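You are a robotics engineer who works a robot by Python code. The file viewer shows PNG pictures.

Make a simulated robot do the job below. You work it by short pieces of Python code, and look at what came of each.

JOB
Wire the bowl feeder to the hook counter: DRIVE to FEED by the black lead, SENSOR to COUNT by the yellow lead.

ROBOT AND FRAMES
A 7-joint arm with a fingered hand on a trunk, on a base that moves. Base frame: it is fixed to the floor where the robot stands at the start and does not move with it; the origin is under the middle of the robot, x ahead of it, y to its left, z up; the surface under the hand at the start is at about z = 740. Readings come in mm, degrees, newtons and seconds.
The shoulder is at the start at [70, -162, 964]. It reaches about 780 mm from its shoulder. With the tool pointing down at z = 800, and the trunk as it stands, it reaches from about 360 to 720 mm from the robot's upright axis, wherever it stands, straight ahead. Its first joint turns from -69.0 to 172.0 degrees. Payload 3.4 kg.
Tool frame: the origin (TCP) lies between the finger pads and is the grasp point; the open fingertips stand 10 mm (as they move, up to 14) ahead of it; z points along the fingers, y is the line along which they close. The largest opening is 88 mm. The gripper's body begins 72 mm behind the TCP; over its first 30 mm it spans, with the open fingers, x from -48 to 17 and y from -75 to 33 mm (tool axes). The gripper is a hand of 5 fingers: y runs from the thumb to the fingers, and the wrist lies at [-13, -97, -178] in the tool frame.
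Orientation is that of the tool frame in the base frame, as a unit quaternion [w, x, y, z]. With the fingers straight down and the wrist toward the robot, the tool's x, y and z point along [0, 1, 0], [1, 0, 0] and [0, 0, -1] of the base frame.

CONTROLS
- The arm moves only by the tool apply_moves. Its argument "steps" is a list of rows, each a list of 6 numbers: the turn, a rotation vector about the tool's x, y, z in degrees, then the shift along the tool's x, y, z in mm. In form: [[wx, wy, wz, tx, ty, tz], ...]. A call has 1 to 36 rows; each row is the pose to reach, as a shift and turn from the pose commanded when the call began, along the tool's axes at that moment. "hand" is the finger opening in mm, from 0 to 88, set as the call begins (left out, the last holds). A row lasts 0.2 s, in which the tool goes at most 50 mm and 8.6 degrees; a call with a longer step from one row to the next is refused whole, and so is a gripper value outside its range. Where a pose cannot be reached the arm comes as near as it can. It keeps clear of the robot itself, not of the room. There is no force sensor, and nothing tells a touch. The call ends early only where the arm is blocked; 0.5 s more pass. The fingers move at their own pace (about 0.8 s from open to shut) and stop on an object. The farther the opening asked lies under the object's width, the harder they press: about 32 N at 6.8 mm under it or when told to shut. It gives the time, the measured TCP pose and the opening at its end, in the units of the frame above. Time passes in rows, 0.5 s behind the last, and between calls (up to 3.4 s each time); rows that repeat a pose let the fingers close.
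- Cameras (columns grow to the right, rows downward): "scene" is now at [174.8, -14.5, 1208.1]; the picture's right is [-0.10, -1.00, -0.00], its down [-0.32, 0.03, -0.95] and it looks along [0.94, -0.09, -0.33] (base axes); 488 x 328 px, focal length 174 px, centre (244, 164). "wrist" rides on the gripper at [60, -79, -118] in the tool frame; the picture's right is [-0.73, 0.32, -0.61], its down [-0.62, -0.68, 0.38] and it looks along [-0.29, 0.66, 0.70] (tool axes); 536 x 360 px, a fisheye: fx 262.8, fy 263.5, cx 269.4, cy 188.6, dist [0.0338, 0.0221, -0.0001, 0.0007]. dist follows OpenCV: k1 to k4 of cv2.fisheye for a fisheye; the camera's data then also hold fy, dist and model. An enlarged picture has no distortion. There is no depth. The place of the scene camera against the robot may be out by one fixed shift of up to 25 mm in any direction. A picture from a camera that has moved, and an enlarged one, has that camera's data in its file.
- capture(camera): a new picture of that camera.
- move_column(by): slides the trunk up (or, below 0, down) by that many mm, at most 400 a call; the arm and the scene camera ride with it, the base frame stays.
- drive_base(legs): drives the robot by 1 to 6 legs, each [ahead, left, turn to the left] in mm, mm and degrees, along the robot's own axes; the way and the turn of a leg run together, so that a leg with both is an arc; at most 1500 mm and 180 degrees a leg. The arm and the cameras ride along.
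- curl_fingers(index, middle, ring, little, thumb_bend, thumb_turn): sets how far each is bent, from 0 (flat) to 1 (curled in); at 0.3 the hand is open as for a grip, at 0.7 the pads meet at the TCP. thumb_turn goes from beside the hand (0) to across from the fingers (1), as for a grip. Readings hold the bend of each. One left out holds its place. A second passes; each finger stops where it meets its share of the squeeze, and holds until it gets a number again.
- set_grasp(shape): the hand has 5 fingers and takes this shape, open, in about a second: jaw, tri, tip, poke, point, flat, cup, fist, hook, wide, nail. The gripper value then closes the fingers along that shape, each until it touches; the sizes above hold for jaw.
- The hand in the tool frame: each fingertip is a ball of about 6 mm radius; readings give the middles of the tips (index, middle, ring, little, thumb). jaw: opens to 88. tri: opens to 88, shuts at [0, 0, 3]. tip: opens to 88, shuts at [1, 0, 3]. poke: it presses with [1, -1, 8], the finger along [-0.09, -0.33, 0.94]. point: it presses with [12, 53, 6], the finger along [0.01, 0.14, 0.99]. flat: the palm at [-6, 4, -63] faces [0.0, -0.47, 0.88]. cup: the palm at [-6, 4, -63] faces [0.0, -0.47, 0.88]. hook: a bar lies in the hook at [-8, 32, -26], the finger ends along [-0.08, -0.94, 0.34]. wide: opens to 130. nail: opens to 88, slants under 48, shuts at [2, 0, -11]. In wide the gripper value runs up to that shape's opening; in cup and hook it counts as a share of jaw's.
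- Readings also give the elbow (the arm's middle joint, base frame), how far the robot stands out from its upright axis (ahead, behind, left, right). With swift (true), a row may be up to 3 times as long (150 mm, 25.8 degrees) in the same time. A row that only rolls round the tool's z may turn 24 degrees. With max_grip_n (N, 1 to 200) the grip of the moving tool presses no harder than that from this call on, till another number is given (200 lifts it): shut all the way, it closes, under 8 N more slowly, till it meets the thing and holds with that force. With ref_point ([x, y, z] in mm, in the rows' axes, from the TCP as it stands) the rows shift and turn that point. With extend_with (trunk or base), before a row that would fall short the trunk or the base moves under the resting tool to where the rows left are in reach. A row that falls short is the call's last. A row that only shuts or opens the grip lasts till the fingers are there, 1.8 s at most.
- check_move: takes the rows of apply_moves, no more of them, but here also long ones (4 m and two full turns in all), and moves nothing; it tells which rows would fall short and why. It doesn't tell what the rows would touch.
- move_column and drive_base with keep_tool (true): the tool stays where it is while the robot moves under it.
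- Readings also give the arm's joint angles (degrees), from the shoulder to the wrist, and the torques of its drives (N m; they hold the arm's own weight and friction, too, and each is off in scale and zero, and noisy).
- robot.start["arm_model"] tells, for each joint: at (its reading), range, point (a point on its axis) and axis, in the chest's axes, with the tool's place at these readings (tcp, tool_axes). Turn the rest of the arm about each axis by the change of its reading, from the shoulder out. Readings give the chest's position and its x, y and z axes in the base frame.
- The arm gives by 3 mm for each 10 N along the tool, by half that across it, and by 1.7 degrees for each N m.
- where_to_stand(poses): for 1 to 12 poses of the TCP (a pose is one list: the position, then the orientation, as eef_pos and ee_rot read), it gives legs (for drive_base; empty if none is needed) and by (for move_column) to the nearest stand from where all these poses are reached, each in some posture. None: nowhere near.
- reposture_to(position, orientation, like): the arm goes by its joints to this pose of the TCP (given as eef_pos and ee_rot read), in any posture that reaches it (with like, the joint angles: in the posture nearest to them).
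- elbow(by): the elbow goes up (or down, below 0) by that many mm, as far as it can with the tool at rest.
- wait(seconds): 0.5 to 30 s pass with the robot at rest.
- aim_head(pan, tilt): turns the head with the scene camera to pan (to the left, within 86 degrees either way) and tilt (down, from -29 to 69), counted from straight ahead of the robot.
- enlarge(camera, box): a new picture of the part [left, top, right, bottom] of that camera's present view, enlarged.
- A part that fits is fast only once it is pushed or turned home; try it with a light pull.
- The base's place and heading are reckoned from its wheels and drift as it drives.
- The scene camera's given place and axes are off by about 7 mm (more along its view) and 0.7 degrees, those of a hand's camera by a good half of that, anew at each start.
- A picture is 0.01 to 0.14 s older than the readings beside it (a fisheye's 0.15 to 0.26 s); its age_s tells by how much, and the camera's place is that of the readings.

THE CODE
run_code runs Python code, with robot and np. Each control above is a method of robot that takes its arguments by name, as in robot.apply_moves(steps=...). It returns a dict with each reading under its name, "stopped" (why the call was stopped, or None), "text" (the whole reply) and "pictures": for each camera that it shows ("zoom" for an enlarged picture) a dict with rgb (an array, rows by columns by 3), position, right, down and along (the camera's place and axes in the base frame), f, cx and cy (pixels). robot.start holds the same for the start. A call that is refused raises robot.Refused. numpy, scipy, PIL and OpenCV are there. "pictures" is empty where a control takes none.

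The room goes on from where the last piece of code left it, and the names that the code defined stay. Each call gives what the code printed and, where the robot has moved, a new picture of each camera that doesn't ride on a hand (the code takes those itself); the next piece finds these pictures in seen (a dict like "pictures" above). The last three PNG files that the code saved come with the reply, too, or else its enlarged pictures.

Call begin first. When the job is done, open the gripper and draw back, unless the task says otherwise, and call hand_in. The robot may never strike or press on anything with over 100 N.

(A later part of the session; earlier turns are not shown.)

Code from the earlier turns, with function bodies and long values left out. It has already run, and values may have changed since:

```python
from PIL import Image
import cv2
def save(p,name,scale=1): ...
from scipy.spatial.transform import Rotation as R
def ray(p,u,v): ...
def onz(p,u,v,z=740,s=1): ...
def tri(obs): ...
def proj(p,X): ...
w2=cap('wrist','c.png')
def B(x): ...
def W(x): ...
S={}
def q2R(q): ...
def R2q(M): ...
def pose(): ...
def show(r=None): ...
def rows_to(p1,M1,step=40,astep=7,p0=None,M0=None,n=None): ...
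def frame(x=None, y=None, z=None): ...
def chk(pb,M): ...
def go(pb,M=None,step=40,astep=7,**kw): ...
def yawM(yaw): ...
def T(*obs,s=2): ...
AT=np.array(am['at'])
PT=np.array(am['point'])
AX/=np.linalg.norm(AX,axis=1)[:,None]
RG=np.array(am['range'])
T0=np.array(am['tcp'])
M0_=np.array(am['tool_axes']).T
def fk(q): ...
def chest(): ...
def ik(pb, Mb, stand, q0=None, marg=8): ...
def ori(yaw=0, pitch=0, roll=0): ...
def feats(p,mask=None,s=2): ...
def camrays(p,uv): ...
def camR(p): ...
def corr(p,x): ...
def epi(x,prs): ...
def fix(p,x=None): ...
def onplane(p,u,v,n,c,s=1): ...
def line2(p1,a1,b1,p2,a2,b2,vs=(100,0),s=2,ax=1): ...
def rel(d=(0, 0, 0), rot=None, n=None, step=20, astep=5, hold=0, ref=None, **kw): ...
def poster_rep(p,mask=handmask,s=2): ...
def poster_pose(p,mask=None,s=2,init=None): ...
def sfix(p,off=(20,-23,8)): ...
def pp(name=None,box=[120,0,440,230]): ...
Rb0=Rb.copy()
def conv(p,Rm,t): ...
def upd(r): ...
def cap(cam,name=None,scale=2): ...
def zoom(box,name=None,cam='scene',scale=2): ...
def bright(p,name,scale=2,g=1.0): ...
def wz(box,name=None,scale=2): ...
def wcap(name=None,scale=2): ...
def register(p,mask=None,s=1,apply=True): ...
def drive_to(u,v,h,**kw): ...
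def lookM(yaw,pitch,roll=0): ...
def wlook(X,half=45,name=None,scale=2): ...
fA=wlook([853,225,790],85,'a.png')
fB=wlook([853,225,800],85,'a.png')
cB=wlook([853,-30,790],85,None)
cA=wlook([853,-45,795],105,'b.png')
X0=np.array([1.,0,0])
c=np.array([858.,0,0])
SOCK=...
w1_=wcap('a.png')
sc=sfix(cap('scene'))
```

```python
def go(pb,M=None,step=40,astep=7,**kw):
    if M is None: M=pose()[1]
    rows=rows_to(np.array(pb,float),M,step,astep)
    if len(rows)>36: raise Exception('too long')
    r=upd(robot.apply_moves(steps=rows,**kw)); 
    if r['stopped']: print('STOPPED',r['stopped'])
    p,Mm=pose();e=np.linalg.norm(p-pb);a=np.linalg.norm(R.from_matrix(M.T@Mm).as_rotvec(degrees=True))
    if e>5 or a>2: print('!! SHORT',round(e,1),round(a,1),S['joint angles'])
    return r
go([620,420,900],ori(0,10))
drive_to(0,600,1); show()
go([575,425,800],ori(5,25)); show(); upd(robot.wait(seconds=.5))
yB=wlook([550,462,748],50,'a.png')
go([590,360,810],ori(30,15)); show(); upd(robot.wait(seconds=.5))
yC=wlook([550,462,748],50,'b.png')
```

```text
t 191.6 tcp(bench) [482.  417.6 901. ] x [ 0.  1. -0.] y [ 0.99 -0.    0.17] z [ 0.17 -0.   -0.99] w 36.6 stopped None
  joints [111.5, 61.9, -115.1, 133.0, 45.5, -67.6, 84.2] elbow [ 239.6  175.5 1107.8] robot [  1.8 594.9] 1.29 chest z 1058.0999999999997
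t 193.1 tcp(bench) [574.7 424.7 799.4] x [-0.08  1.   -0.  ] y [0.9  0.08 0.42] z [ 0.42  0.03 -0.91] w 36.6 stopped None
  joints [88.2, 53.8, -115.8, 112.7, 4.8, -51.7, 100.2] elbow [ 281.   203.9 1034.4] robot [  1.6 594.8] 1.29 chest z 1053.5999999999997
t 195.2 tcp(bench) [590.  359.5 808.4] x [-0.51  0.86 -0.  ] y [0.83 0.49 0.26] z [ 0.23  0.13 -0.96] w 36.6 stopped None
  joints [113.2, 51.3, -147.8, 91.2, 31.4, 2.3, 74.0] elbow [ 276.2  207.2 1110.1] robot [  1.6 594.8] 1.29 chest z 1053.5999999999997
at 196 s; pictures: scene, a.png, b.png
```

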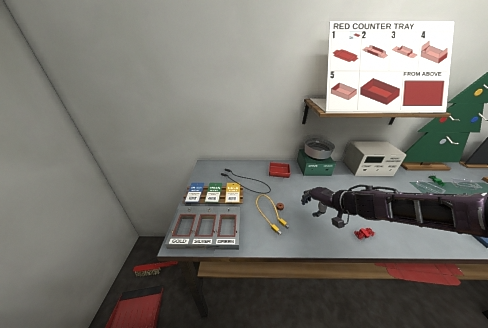

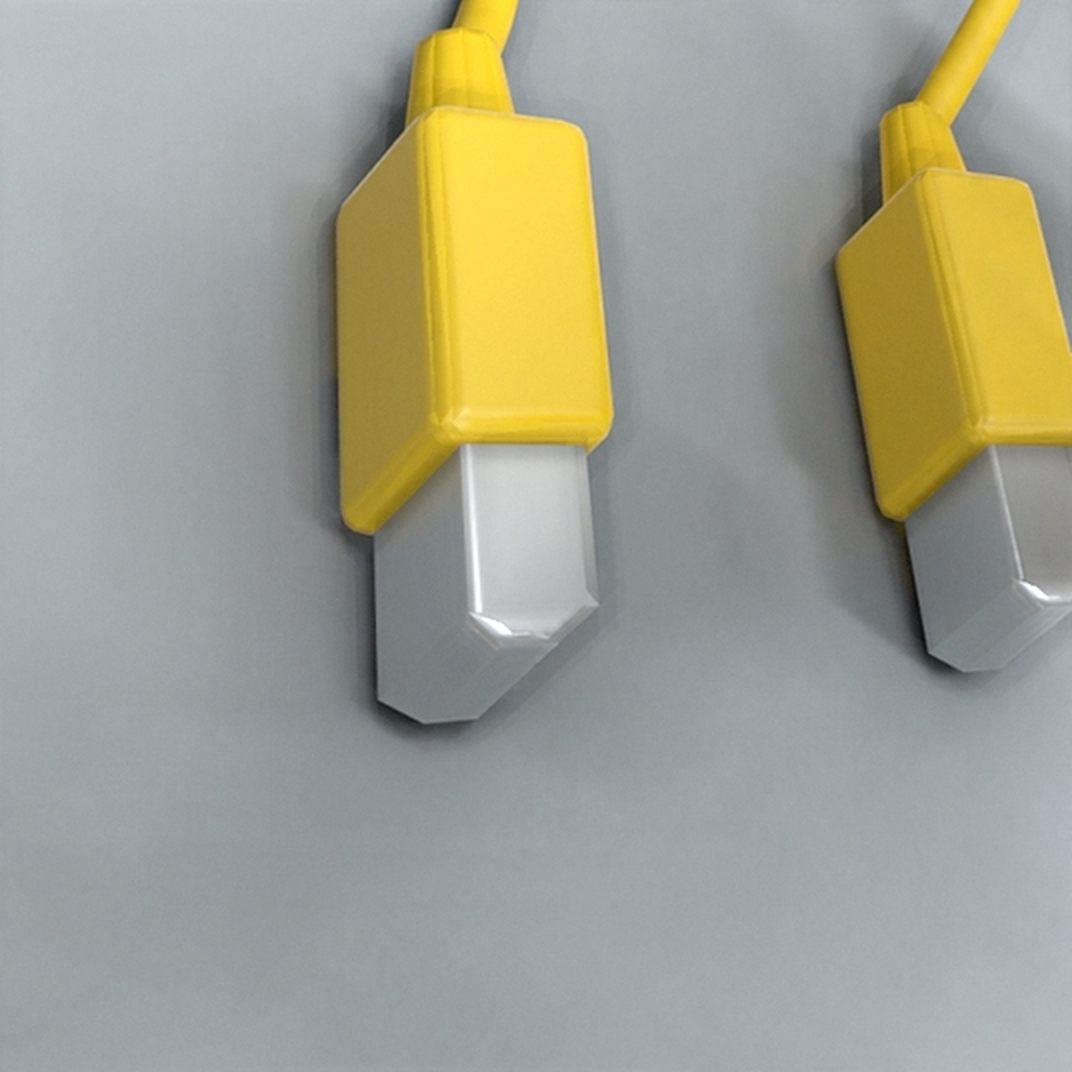

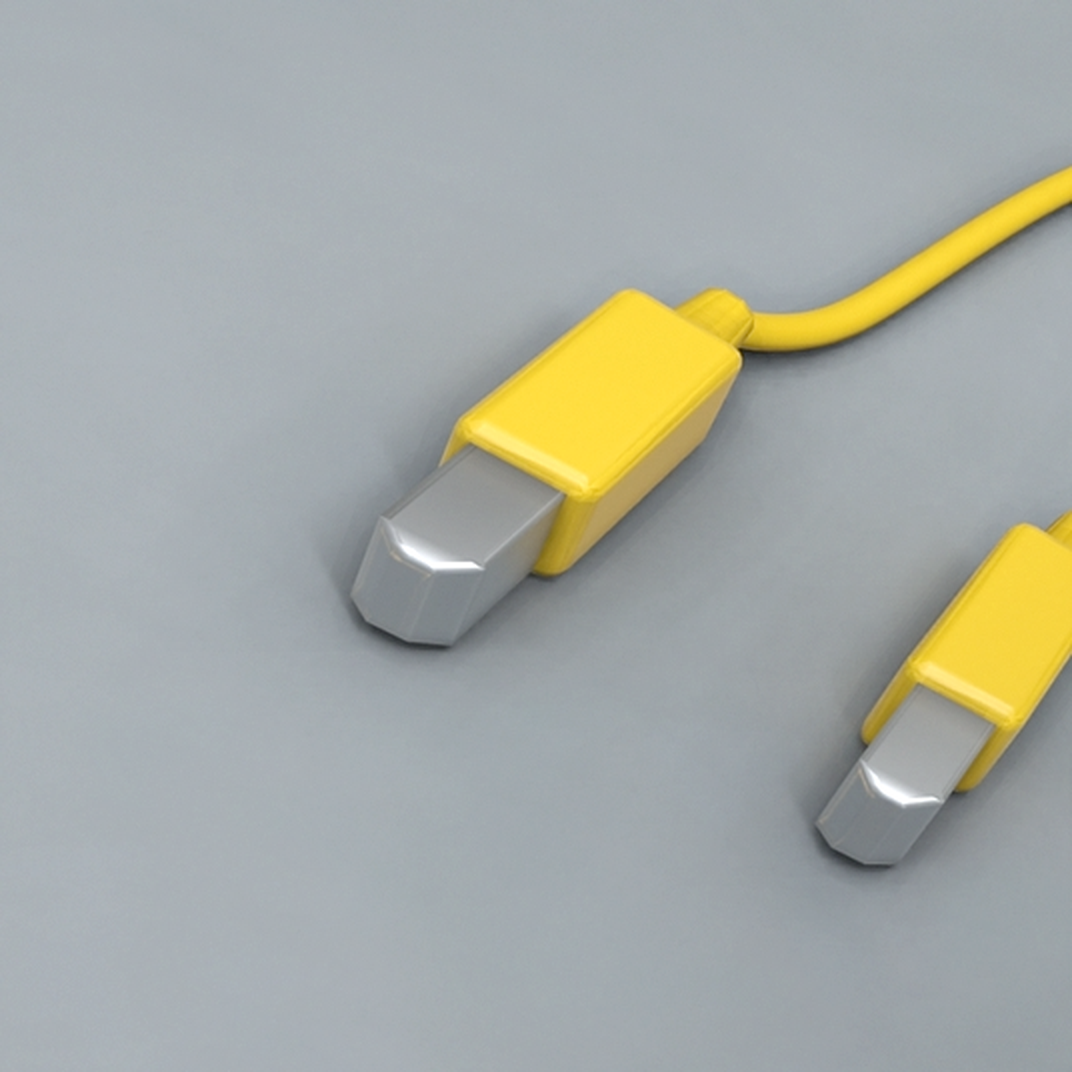

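```python
P={}
for n,a,b in [('nose TL',(468,612),(381,516)),('nose TR',(598,603),(485,567)),('nose BL',(378,700),(351,595)),('root TL',(461,447),(472,446)),('body front TL',(441,428),(461,425)),('body front TR',(611,423),(594,496)),('body rear TL',(428,110),(624,289)),('body rear TR',(584,128),(742,353)),('2 nose TL',(1016,578),(860,760)),('2 body front TL',(978,430),(914,665)),('2 body rear TL',(922,172),(1020,523))]:
    P[n],e=T((yB,*a),(yC,*b));print(n,P[n],e)
d=lambda a,b:round(float(np.linalg.norm(P[a]-P[b])),1)
print('nose w',d('nose TL','nose TR'),'nose h',d('nose TL','nose BL'),'nose len',d('nose TL','root TL'),'body w',d('body front TL','body front TR'),'body len',d('body front TL','body rear TL'))
print('tip', T((yB,425,724),(yC,378,627)),T((yB,476,720),(yC,408,641)))
```

```text
nose TL [531.5 464.2 754.5] [0.2, 0.2]
nose TR [536.5 458.2 754.8] [0.2, 0.2]
nose BL [531.6 464.2 743. ] [0.2, 0.2]
root TL [540.1 471.  754.4] [0.2, 0.2]
body front TL [539.8 472.7 755.2] [0.3, 0.3]
body front TR [546.9 464.6 755.2] [0.4, 0.4]
body rear TL [558.  488.  755.9] [0.4, 0.4]
body rear TR [564.9 479.7 756.4] [0.2, 0.2]
2 nose TL [556.7 433.9 754.9] [0.3, 0.3]
2 body front TL [565.1 442.3 755.8] [0.2, 0.2]
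2 body rear TL [583.5 457.5 755.7] [0.2, 0.2]
nose w 7.8 nose h 11.5 nose len 11.0 body w 10.8 body len 23.7
tip (array([532.4, 461. , 742.5]), [0.0, 0.0]) (array([533.6, 458.7, 743.6]), [0.1, 0.1])
at 196 s; pictures: none, as the robot has not moved
```

```python
go([560,430,960],ori(0,10))
drive_to(140,640,0); show()
go([790,620,880],ori(0,15)); show(); w=wcap('a.png')
kA=wlook([850,705,746],50,'b.png')
go([780,700,850],ori(-20,25)); show(); w2_=wcap()
kB=wlook([850,705,746],50,'c.png')
```

```text
t 199.3 tcp(bench) [701.1 471.  961.6] x [0. 1. 0.] y [ 0.99 -0.    0.17] z [ 0.17  0.   -0.99] w 36.6 stopped None
  joints [119.6, 51.0, -115.2, 112.4, 61.7, -60.9, 72.3] elbow [ 409.7  258.  1148.6] robot [141.2 637.3] 0.99 chest z 1052.9999999999998
t 200.7 tcp(bench) [789.8 619.2 880.7] x [ 0.  1. -0.] y [ 0.97 -0.    0.26] z [ 0.26 -0.   -0.97] w 36.6 stopped None
  joints [101.6, 20.5, -113.4, 86.6, 46.5, -57.8, 88.6] elbow [ 511.3  397.7 1105.9] robot [141.3 637.3] 0.99 chest z 1054.6999999999998
t 202.7 tcp(bench) [778.3 701.3 849.1] x [ 0.34  0.94 -0.  ] y [ 0.85 -0.31  0.42] z [ 0.39 -0.14 -0.91] w 36.6 stopped None
  joints [94.8, -2.7, -115.7, 72.4, 40.3, -81.2, 111.3] elbow [ 522.6  522.2 1067.2] robot [141.3 637.3] 0.99 chest z 1054.1999999999998
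at 203 s; pictures: scene, a.png, b.png, c.png
```

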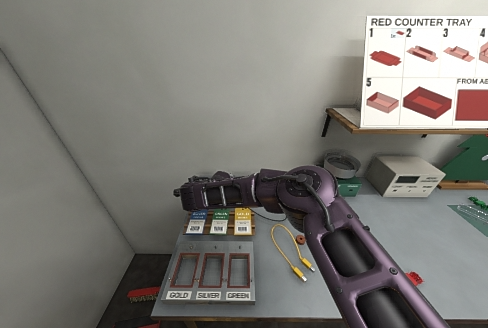

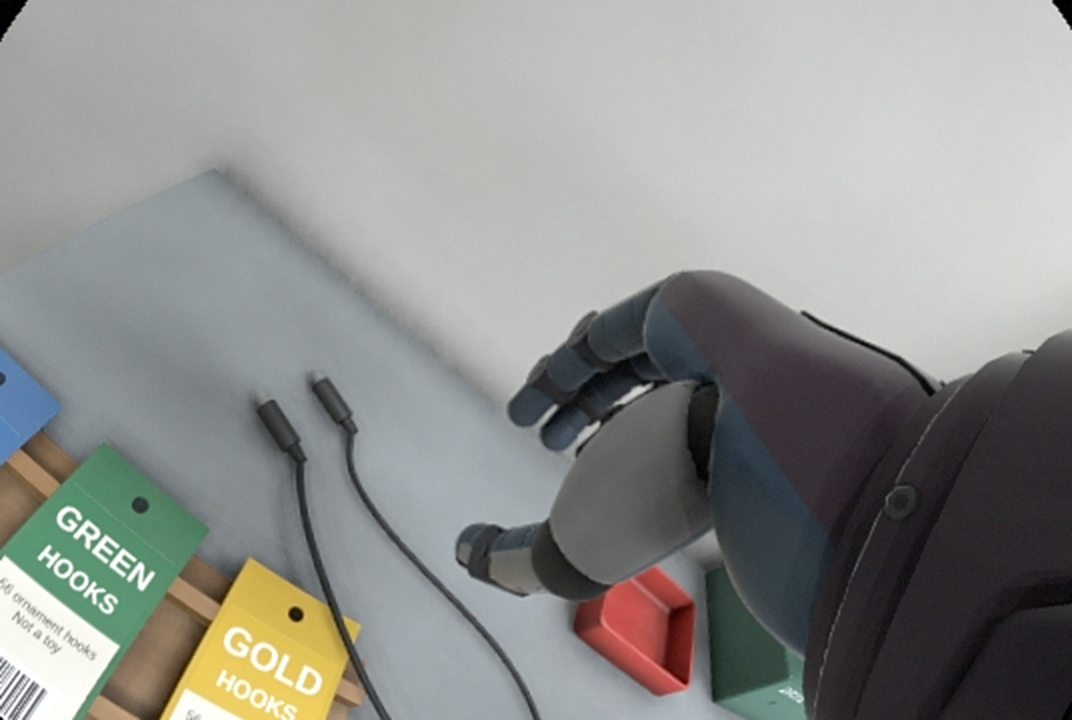

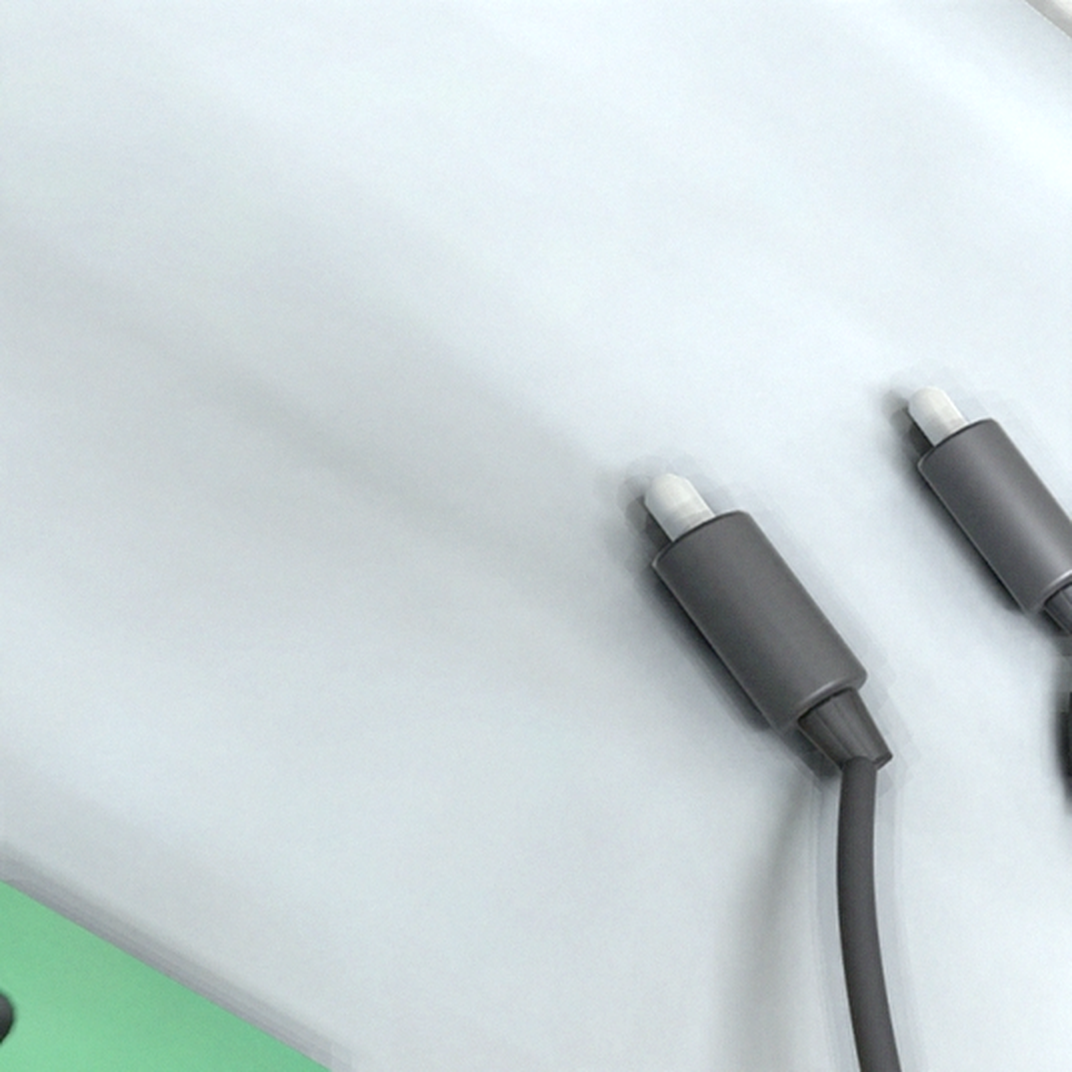

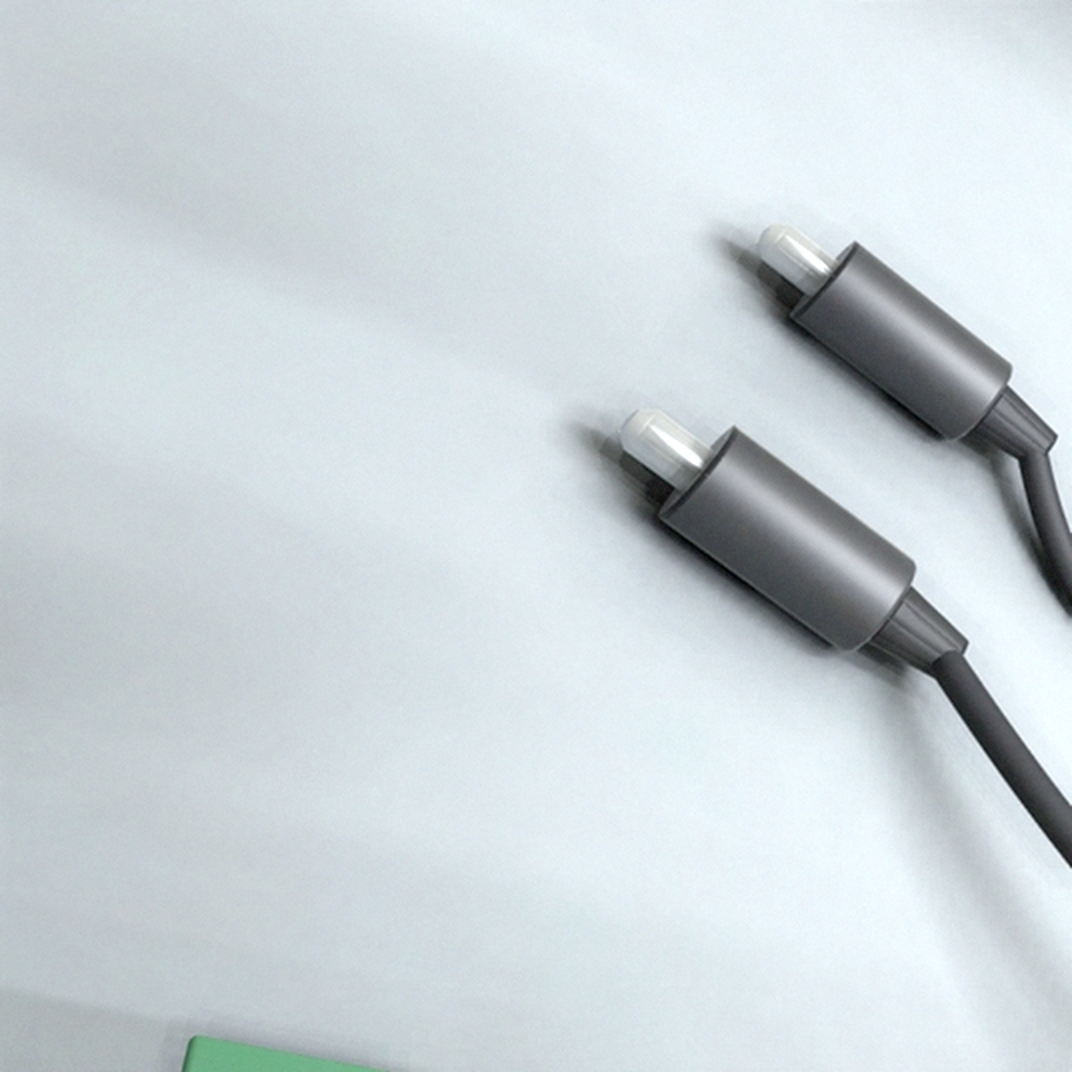

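```python
k1t=T((kA,661,476),(kB,628,418));k1f=T((kA,700,538),(kB,698,471));k1r=T((kA,822,708),(kB,881,611));k1b=T((kA,868,764),(kB,950,660))
k2t=T((kA,920,389),(kB,765,234));k2f=T((kA,955,442),(kB,824,280));k2r=T((kA,1060,598),(kB,981,405))
print(k1t,k1f,k1r,k1b);print(k2t,k2f,k2r)
print('diam',np.linalg.norm(onz(kB,659,515,747,2)-onz(kB,737,427,747,2)))
w2f=conv(fix(w2),Rb0.T,np.zeros(3))
cab=[(232,320),(234,345),(236,370),(242,398),(256,424),(275,437),(293,433),(301,415),(294,385),(277,355),(259,335),(252,310)]
C=np.array([onz(w2f,u,v,745,2) for u,v in cab]);print(C,np.linalg.norm(np.diff(C,axis=0),axis=1).sum())
cab=[(250,424),(262,380),(270,320),(290,270),(320,243),(350,240),(372,265),(373,310),(355,370),(325,425)]
C=np.array([onz(w1_,u,v,745,2) for u,v in cab]);print(C,np.linalg.norm(np.diff(C,axis=0),axis=1).sum())
print('gold card',[onz(w,u,v,760,2) for u,v in[(249,559),(361,625)]],T((w,249,559),(w1_,273,71)))
print('wall',onz(w,217,170,741,2),onz(w,500,410,741,2))
go([620,600,1050],ori(-40,0)); show()
ims=[]
for sh in ('tri','tip','nail'):
    r=upd(robot.set_grasp(shape=sh)); r=rel(hand=24); print(sh,S['fingertips'],S['bend'])
    r=rel(hand=12); print(sh,S['fingertips'],S['bend'])
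    sc=sfix(cap('scene'));uv=proj(sc,pose()[0]+[0,0,50])
    ims.append(np.vstack([zoom([uv[0]-66,uv[1]-50,uv[0]+66,uv[1]+38])['rgb'],cv2.resize(cap('wrist')['rgb'],(488,328))]))
Image.fromarray((255*(np.hstack(ims)/255.)**.6).astype(np.uint8)).save('a.png')
```

```text
(array([858.4, 704.6, 749.2]), [0.0, 0.0]) (array([854. , 696.3, 749.7]), [0.1, 0.1]) (array([844.6, 672.5, 748.7]), [0.3, 0.3]) (array([840.6, 664.1, 749.8]), [0.0, 0.0])
(array([894.5, 689.5, 749.4]), [0.2, 0.2]) (array([890.4, 681.4, 749.8]), [0.0, 0.0]) (array([881. , 657.4, 748.4]), [0.8, 0.8])
diam 18.021811633172746
[[833.3 662.1 745. ]
 [801.3 631.5 745. ]
 [770.2 602.4 745. ]
 [739.9 567.  745. ]
 [720.5 525.2 745. ]
 [722.5 489.9 745. ]
 [745.8 470.9 745. ]
 [778.6 477.3 745. ]
 [812.7 515.4 745. ]
 [835.9 567.9 745. ]
 [843.5 612.1 745. ]
 [871.  649.6 745. ]] 478.2517097554662
[[570.  489.3 745. ]
 [593.5 499.2 745. ]
 [624.9 518.6 745. ]
 [660.3 532.  745. ]
 [692.1 532.3 745. ]
 [711.5 520.6 745. ]
 [707.7 498.2 745. ]
 [679.2 477.9 745. ]
 [636.2 463.3 745. ]
 [596.5 458.2 745. ]] 297.8614851263512
gold card [array([776. , 661.2, 760. ]), array([778.3, 604.1, 760. ])] (array([777.9, 660.7, 756. ]), [0.3, 0.3])
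wall [989.  842.1 741. ] [990.7 563.  741. ]
t 205.0 tcp(bench) [ 620.6  597.4 1049.9] x [0.64 0.77 0.  ] y [ 0.77 -0.64  0.  ] z [ 0.  0. -1.] w 36.6 stopped None
  joints [147.9, 10.8, -129.1, 101.6, 108.7, -77.6, 110.6] elbow [ 392.5  444.7 1301.1] robot [141.3 637.3] 0.99 chest z 1053.8999999999999
tri [[7.8, 17.3, 2.8], [-6.9, 17.4, 3.5], [-21.1, -6.5, -46.1], [-30.7, -7.3, -51.2], [0.7, -18.0, 2.7]] [0.6, 0.59, 0.95, 0.96, 0.6, 1.0]
tri [[7.0, 11.2, 2.7], [-6.7, 10.4, 1.7], [-21.0, -5.5, -47.0], [-30.7, -7.3, -51.2], [1.5, -7.3, 1.6]] [0.66, 0.67, 0.95, 0.97, 0.65, 1.0]
tip [[0.0, 18.5, 2.7], [-6.9, -2.6, -38.7], [-20.3, -5.4, -47.4], [-32.0, -6.7, -51.5], [-0.3, -19.0, 2.0]] [0.58, 0.93, 0.95, 0.96, 0.59, 1.0]
tip [[1.1, 10.4, 3.3], [-6.9, -2.6, -38.7], [-20.3, -5.4, -47.4], [-30.7, -7.1, -52.0], [0.2, -12.8, 3.5]] [0.64, 0.93, 0.95, 0.96, 0.65, 1.0]
nail [[2.6, 15.4, -10.9], [-6.9, -3.2, -40.1], [-20.3, -5.4, -47.4], [-30.7, -7.1, -52.0], [1.1, -18.2, -12.1]] [0.72, 0.93, 0.96, 0.97, 0.5, 1.0]
nail [[2.2, 10.8, -11.7], [-7.4, -3.1, -38.0], [-20.3, -6.1, -45.7], [-30.7, -7.1, -52.0], [1.4, -11.8, -12.1]] [0.73, 0.93, 0.95, 0.96, 0.5, 1.0]
at 217 s; pictures: scene, a.png
```

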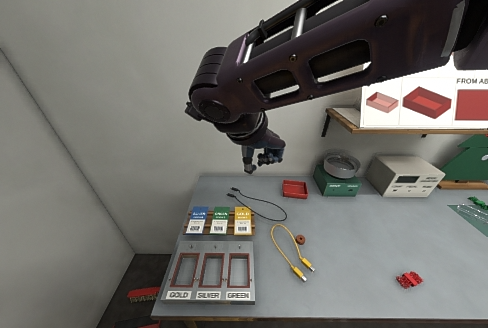

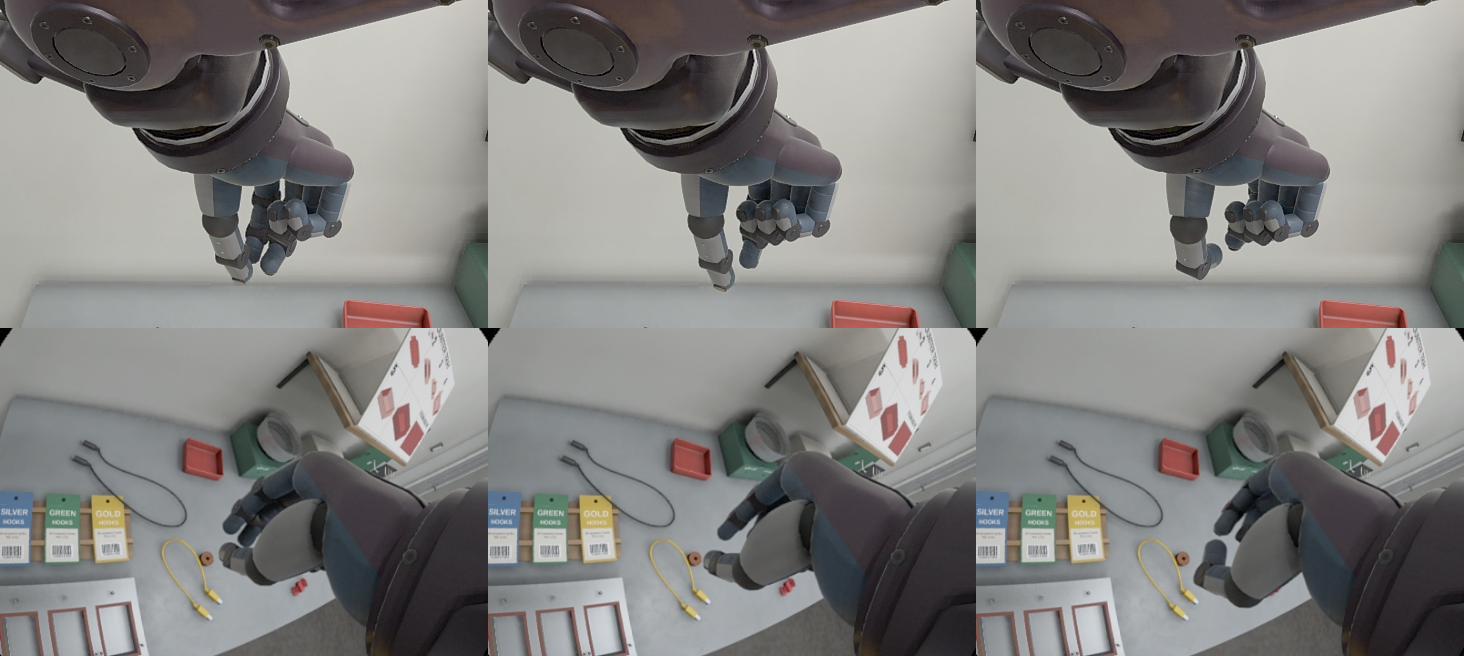

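```python
r=upd(robot.set_grasp(shape='tri')); rel(hand=28)
def plugM(az=0,alpha=0,beta=0):
    # tool frame for a plug that points at azimuth az (deg from +u); alpha tilts the wrist back, beta rolls the wrist toward upright
    M=yawM(az-90);x=M[:,0].copy()
    M=R.from_rotvec(x*np.radians(beta)).as_matrix()@M@R.from_euler('y',alpha,degrees=True).as_matrix()
    return M
M=plugM(0,10,15);print('wrist',M@[-13,-97,-178],'cam',M@[60,-79,-118],'x',M[:,0].round(2))
def boxd(P,lo,hi): 
    P=np.atleast_2d(P);return np.linalg.norm(np.maximum(0,np.maximum(np.array(lo)-P,P-np.array(hi))),axis=1).min()
def seg(a,b,n=20): return a+np.linspace(0,1,n)[:,None]*(b-a)
def segd(a,b,c,d):
    A=seg(a,b,25);C=seg(c,d,25);return np.linalg.norm(A[:,None]-C[None],axis=2).min()
SH=([794,-140,1054],[995,322,1340])
def evalstand(tcp,M,st,q0=None,tgt=None):
    q,e,pts,m=ik(tcp,M,st,q0)
    a=np.radians(st[2]);cam=np.array([st[0]+155*np.cos(a),st[1]+155*np.sin(a),st[3]+195])
    tg=tcp if tgt is None else tgt
    return q,e,m,boxd(seg(pts[3],pts[5]),*SH),min(segd(cam,tg,pts[3],pts[5]),segd(cam,tg,pts[1],pts[3])),pts[3]
q0=np.array([100,10,-115,70,70,-70,130.])
for al,be in((5,0),(5,15)):
  M=plugM(0,al,be);tcp=SOCK['DRIVE']-[14,0,0];print(al,be)
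  for h in (0,-30,-55):
    for dv in (200,350,500):
      for cz in (950,1100):
        q,e,m,ds,dl,el=evalstand(tcp,M,(160,262+dv,h,cz),q0)
        if e<1 and m>1: print(h,dv,cz,q.round(0),'marg',round(m),'shelf',round(ds),'los',round(dl),el.round(0))
```

```text
wrist [-43.7  48.9 192.2] cam [ 38.6  43.5 142.8] x [ 1.  -0.   0.2]
5 0
5 15
at 220 s; pictures: scene
```

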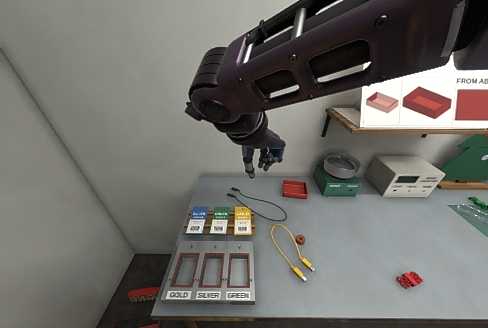

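```python
def fkf(q):
    Rm=np.eye(3);t=np.zeros(3);pts=np.zeros((7,3));axs=np.zeros((7,3))
    for i in range(7):
        pts[i]=Rm@PT[i]+t;axs[i]=Rm@AX[i]
        Ri=cv2.Rodrigues(AX[i]*np.radians(q[i]-AT[i]))[0]
        t=t+Rm@(PT[i]-Ri@PT[i]);Rm=Rm@Ri
    return Rm@T0+t,Rm@M0_,pts,axs
MID=RG.mean(1);HALF=(RG[:,1]-RG[:,0])/2
def ik(pb,Mb,stand,q0=None,it=60):
    cM=R.from_euler('z',stand[2],degrees=True).as_matrix();cp=np.array([stand[0],stand[1],stand[3]],float)
    pt=cM.T@(np.array(pb)-cp);Mt=cM.T@Mb
    q=np.array(S['joint angles'] if q0 is None else q0,float)
    for k in range(it):
        p,M,pts,axs=fkf(q);e=np.r_[pt-p,cv2.Rodrigues(Mt@M.T)[0][:,0]*300]
        J=np.r_[np.cross(axs,p-pts).T,axs.T*300]*np.pi/180
        Jp=J.T@np.linalg.inv(J@J.T+.05*np.eye(6));x=(q-MID)/HALF
        g=-np.sign(x)*np.exp(-(1-abs(x))*HALF/12)*(6 if k<it-8 else 0)
        dq=Jp@e+(np.eye(7)-Jp@J)@g;dq*=min(1,15/max(1e-9,abs(dq).max()));q=np.clip(q+dq,RG[:,0],RG[:,1])
    p,M,pts,axs=fkf(q);e=np.r_[pt-p,cv2.Rodrigues(Mt@M.T)[0][:,0]*300]
    return q,np.linalg.norm(e),cp+pts@cM.T,np.min(np.minimum(q-RG[:,0],RG[:,1]-q))
Q0=[np.array(x,float) for x in([100,10,-115,70,70,-70,130],[40,10,-40,60,0,-60,130],[20,20,10,60,-60,-50,150],[20,20,10,60,100,50,-60],[60,10,-60,60,-120,60,-60])]
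for al,be in((5,0),(5,20)):
  M=plugM(0,al,be);tcp=SOCK['DRIVE']-[14,0,0];print(al,be)
  for h in (0,-45,-80):
    for dv in (200,450):
      for cz in (1000,1150,1300):
        res=[evalstand(tcp,M,(160,262+dv,h,cz),q0) for q0 in Q0];res=[x for x in res if x[1]<1.5]
        if not res: continue
        q,e,m,ds,dl,el=max(res,key=lambda x:x[2])
        print(h,dv,cz,q.round(0),'marg',round(m),'shelf',round(ds),'los',round(dl),el.round(0))
```

```text
5 0
5 20
at 220 s; pictures: none, as the robot has not moved
```

```python
print(np.linalg.norm(PT[3]-PT[1]),np.linalg.norm(PT[5]-PT[3]))
for al,be in((5,0),(5,20)):
  M=plugM(0,al,be);tcp=SOCK['DRIVE']-[14,0,0];print(al,be)
  for h in (0,30,60):
    for dv in (100,200,330):
      for cz in (1000,1150):
        res=[evalstand(tcp,M,(180,262+dv,h,cz),q0) for q0 in Q0];res=[x for x in res if x[1]<1.5]
        if not res: continue
        q,e,m,ds,dl,el=max(res,key=lambda x:x[2])
        print(h,dv,cz,q.round(0),'marg',round(m),'shelf',round(ds),'los',round(dl),el.round(0))
r=upd(robot.aim_head(pan=0,tilt=69)); sL=sfix(cap('scene','a.png'))
```

```text
310.27151013265785 262.6432942224111
5 0
0 200 1000 [ 82. -17.  73.  25.  70.  81. -92.] marg 0 shelf 106 los 12 [551. 366. 966.]
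0 330 1000 [  79.   -1.   52.   22.   95.   79. -102.] marg 2 shelf 106 los 7 [556. 412. 960.]
30 100 1000 [  86.  -12.   93.   68.   58.   67. -105.] marg 11 shelf 106 los 58 [567. 445. 979.]
30 100 1150 [ 63.  -5.  79.  50.  79.  69. -92.] marg 12 shelf 102 los 55 [ 561.  399. 1015.]
30 200 1000 [  83.   -3.   88.   72.   69.   64. -120.] marg 17 shelf 106 los 63 [593. 501. 963.]
30 200 1150 [  59.    3.   76.   56.   90.   66. -106.] marg 15 shelf 106 los 56 [572. 454. 997.]
30 330 1000 [  79.   15.   84.   65.   81.   63. -132.] marg 18 shelf 106 los 62 [622. 538. 947.]
30 330 1150 [  75.   61. -119.   47.   74.  -65.  123.] marg 16 shelf 82 los 80 [ 590.  347. 1093.]
60 100 1000 [  85.   20.   95.   84.   68.   59. -124.] marg 22 shelf 106 los 52 [606. 520. 973.]
60 100 1150 [  59.   20.   99.   70.   87.   61. -112.] marg 20 shelf 106 los 48 [ 586.  482. 1001.]
60 200 1000 [  80.   33.   94.   82.   78.   58. -137.] marg 23 shelf 106 los 57 [639. 555. 958.]
60 200 1150 [  49.   30.  100.   67.   99.   61. -122.] marg 20 shelf 106 los 52 [603. 514. 981.]
60 330 1000 [ 24. 113. -85.  66. -82.  56. -65.] marg 25 shelf 88 los 58 [ 591.  394. 1089.]
60 330 1150 [ 14.  90. -91.  48. -75.  43. -62.] marg 38 shelf 83 los 43 [ 624.  423. 1125.]
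5 20
0 200 1000 [  96.   12. -127.   31.  106.  -78.  109.] marg 3 shelf 73 los 92 [ 556.  258. 1016.]
30 100 1000 [  97.   -5.  107.   72.   65.   64. -117.] marg 17 shelf 70 los 16 [ 587.  414. 1031.]
30 100 1150 [  83.   49. -121.   59.   88.  -66.  138.] marg 15 shelf 53 los 111 [ 618.  180. 1111.]
30 200 1000 [  96.    6.  104.   71.   70.   64. -130.] marg 17 shelf 70 los 8 [ 613.  456. 1025.]
30 200 1150 [  81.   60. -118.   58.   87.  -63.  127.] marg 18 shelf 55 los 115 [ 597.  225. 1109.]
30 330 1000 [  92.   27.   99.   56.   74.   67. -137.] marg 14 shelf 73 los 4 [ 630.  479. 1007.]
30 330 1150 [  73.   64. -114.   38.   99.  -57.  100.] marg 24 shelf 60 los 113 [ 581.  330. 1093.]
60 100 1000 [ 100.   30.  102.   84.   70.   59. -135.] marg 22 shelf 67 los 12 [ 632.  472. 1040.]
60 100 1150 [ 18.  92. -62.  72. -91.  57. -42.] marg 24 shelf 44 los 113 [ 630.  202. 1141.]
60 200 1000 [ 22. 116. -72.  76. -68.  57. -64.] marg 24 shelf 57 los 97 [ 587.  269. 1108.]
60 200 1150 [ 15.  96. -78.  64. -70.  43. -61.] marg 38 shelf 42 los 86 [ 624.  291. 1159.]
60 330 1000 [ 37. 112. -96.  51. -54.  57. -94.] marg 24 shelf 64 los 67 [ 582.  375. 1070.]
60 330 1150 [  16.   85. -116.   30.   -5.   44. -111.] marg 28 shelf 55 los 42 [ 619.  421. 1099.]
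at 221 s; pictures: scene, a.png
```

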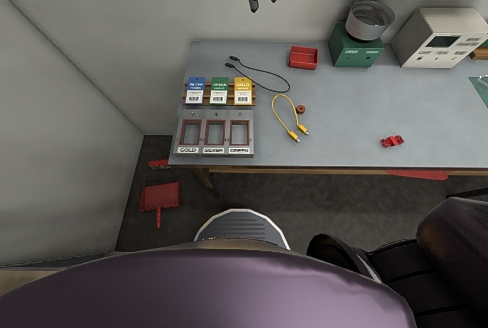

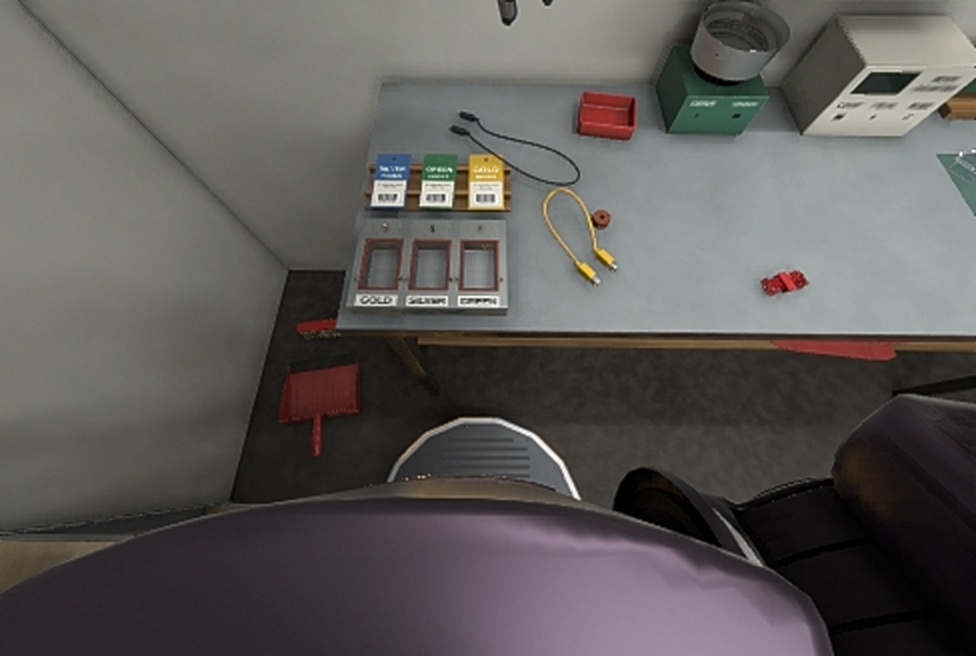

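```python
def perp_w(p,a,b,X,s=2):
    o,d1=ray(p,a[0]/s,a[1]/s);_,d2=ray(p,b[0]/s,b[1]/s);return np.arccos(d1@d2)*np.linalg.norm(X-o)
print('diam',perp_w(kB,(659,515),(737,427),k1f[0]),perp_w(kA,(653,566),(749,513),k1f[0]),'nose',perp_w(kB,(640,463),(675,420),k1t[0]))
for st in [(180,640,35,1054),(180,680,30,1054),(180,680,40,1000)]:
    for z in (751,900): 
        q,e,pts,m=ik([849,683,z],plugM(68.4),st);print(st,z,q.round(0),round(e,1),round(m))
go([600,520,1050],ori(-30,0))
r=upd(robot.drive_base(legs=[[38,40,0],[0,0,32]])); show()
r=upd(robot.aim_head(pan=-33,tilt=40))
```

```text
diam 11.908024891464501 12.003150450053464 nose 5.609666631433943
(180, 640, 35, 1054) 751 [  94.   47. -123.   81.   57.  -66.  107.] 0.0 15
(180, 640, 35, 1054) 900 [ 119.   47. -132.   87.   72.  -73.   97.] 0.0 8
(180, 680, 30, 1054) 751 [  93.   46. -122.   81.   56.  -64.  105.] 0.0 17
(180, 680, 30, 1054) 900 [ 118.   47. -130.   87.   72.  -72.   94.] 0.0 9
(180, 680, 40, 1000) 751 [ 104.   64. -125.   92.   56.  -71.  101.] 0.0 10
(180, 680, 40, 1000) 900 [ 133.   61. -136.   92.   72.  -80.   89.] 0.0 1
t 224.9 tcp(bench) [ 624.6  835.8 1051.7] x [-0.06  1.    0.  ] y [1.   0.06 0.  ] z [ 0.  0. -1.] w 27.5 stopped None
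  joints [153.6, 27.2, -132.7, 115.8, 100.5, -72.8, 101.2] elbow [ 513.   563.4 1299.5] robot [177.2 677.9] 34.49 chest z 1053.7999999999997
at 226 s; pictures: scene
```

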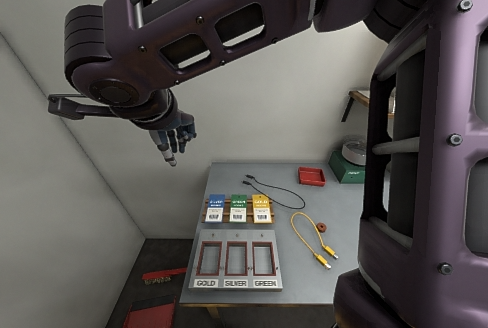

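```python
go([830,640,900],plugM(68.4)); 
go([835,620,820],plugM(68.4)); show(); upd(robot.wait(seconds=.5))
kA=wlook([860,680,749],55,'a.png')
go([849,683,800],plugM(68.4)); show(); upd(robot.wait(seconds=.5))
kB=wlook([855,683,760],65,'b.png')
```

```text
t 229.8 tcp(bench) [835.  619.5 818.9] x [ 0.37  0.93 -0.  ] y [ 0.93 -0.37  0.  ] z [-0. -0. -1.] w 27.5 stopped None
  joints [111.7, 65.3, -130.8, 97.6, 56.6, -69.4, 99.0] elbow [ 601.4  442.1 1092.4] robot [177.2 677.9] 34.39 chest z 1054.7999999999997
t 231.2 tcp(bench) [847.8 681.9 798.6] x [0.36 0.93 0.  ] y [ 0.93 -0.36 -0.01] z [-0.01  0.01 -1.  ] w 27.5 stopped None
  joints [104.1, 53.4, -127.6, 88.5, 59.6, -67.2, 103.0] elbow [ 624.8  503.3 1088.2] robot [177.2 677.9] 34.39 chest z 1054.7999999999997
at 232 s; pictures: scene, a.png, b.png
```

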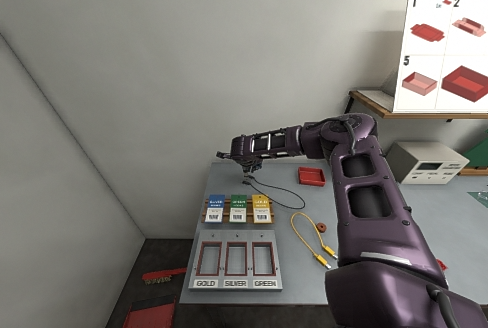

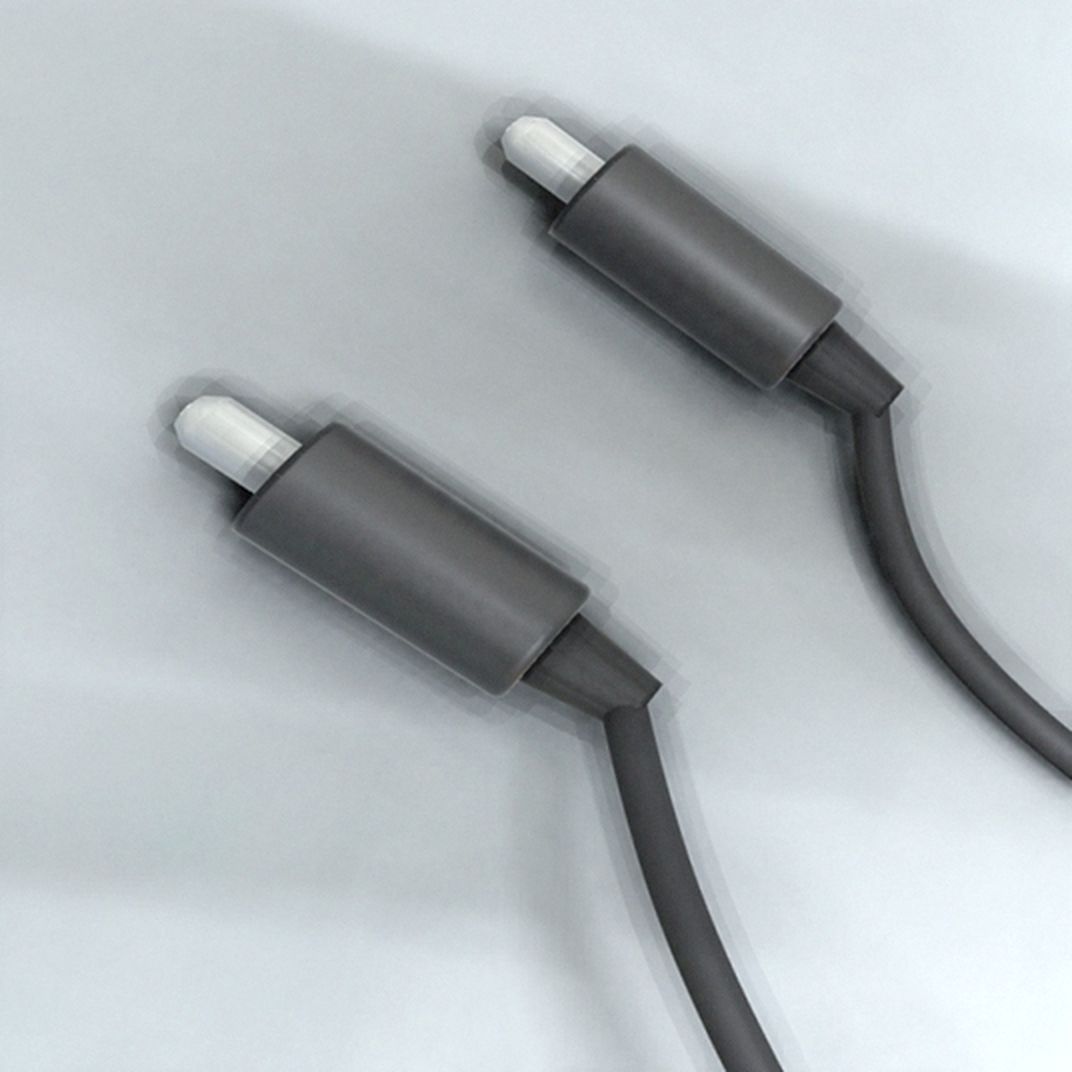

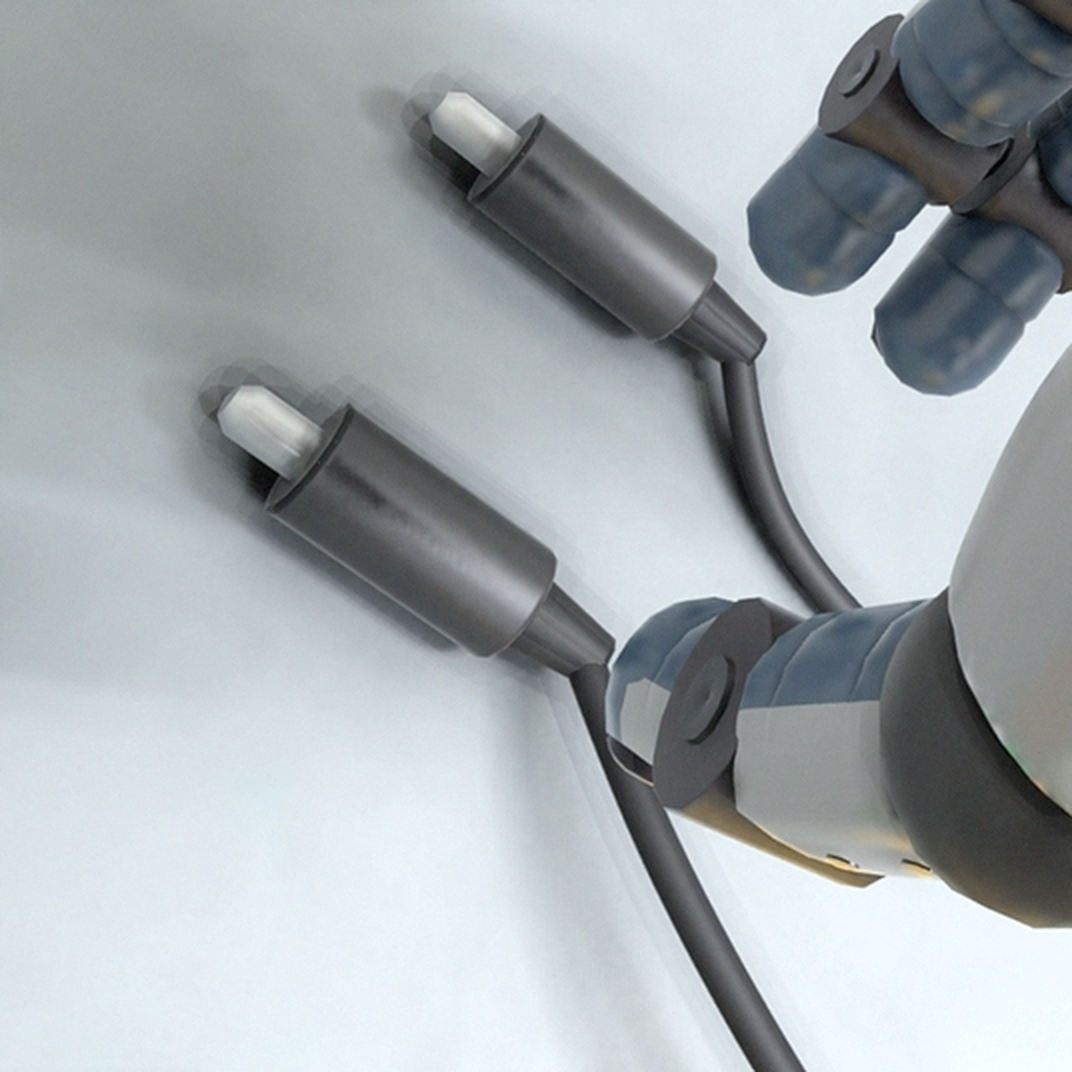

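```python
t_=T((kA,185,409),(kB,229,399));f_=T((kA,283,475),(kB,308,458));r_=T((kA,548,645),(kB,530,613));b_=T((kA,640,702),(kB,597,661))
print(t_,f_,r_,b_)
a=t_[0]-r_[0];print('az',np.degrees(np.arctan2(a[1],a[0])),a,np.linalg.norm(f_[0]-r_[0]),np.linalg.norm(t_[0]-f_[0]))
def overlay(p,name,pts=(),balls=True,scale=2,lines=()):
    a=p['rgb'].astype(float);a=(255*np.clip(a/np.percentile(a,99.5),0,1)**0.75).astype(np.uint8)
    im=cv2.resize(a,None,fx=scale,fy=scale,interpolation=cv2.INTER_CUBIC)
    px=lambda X:tuple(np.round((proj(p,X)+.5)*scale-.5).astype(int).tolist())
    if balls:
        tp,M=p.get('tcp',pose())
        for i in (0,1,4):
            X=tp+M@np.array(S['fingertips'][i]);d=X-p['position'];d/=np.linalg.norm(d);e1=np.cross(d,[0,0,1]);e1/=np.linalg.norm(e1);e2=np.cross(d,e1)
            cv2.polylines(im,[np.array([px(X+6*(np.cos(t)*e1+np.sin(t)*e2)) for t in np.linspace(0,6.28,30)])],True,(0,255,0),1)
    for X in pts: cv2.drawMarker(im,px(X),(255,0,0),cv2.MARKER_CROSS,14,1)
    for L in lines: cv2.polylines(im,[np.array([px(X) for X in L])],False,(255,0,255),1)
    Image.fromarray(im).save(name)
overlay(kB,'a.png',[t_[0],f_[0],r_[0]]);print(S['fingertips'])
```

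```text
(array([860. , 714.2, 748. ]), [0.1, 0.1]) (array([856.4, 705.7, 748.1]), [0.1, 0.1]) (array([846.2, 681.9, 750.8]), [0.3, 0.3]) (array([843.7, 672.8, 748.6]), [0.3, 0.3])
az 66.89362703119437 [13.8 32.3 -2.8] 26.06234967007267 9.210291658732794
[[8.1, 20.0, 3.2], [-8.0, 19.9, 3.2], [-20.3, -6.1, -45.7], [-30.3, -6.6, -51.1], [0.1, -21.8, 3.1]]
at 232 s; pictures: a.png
```

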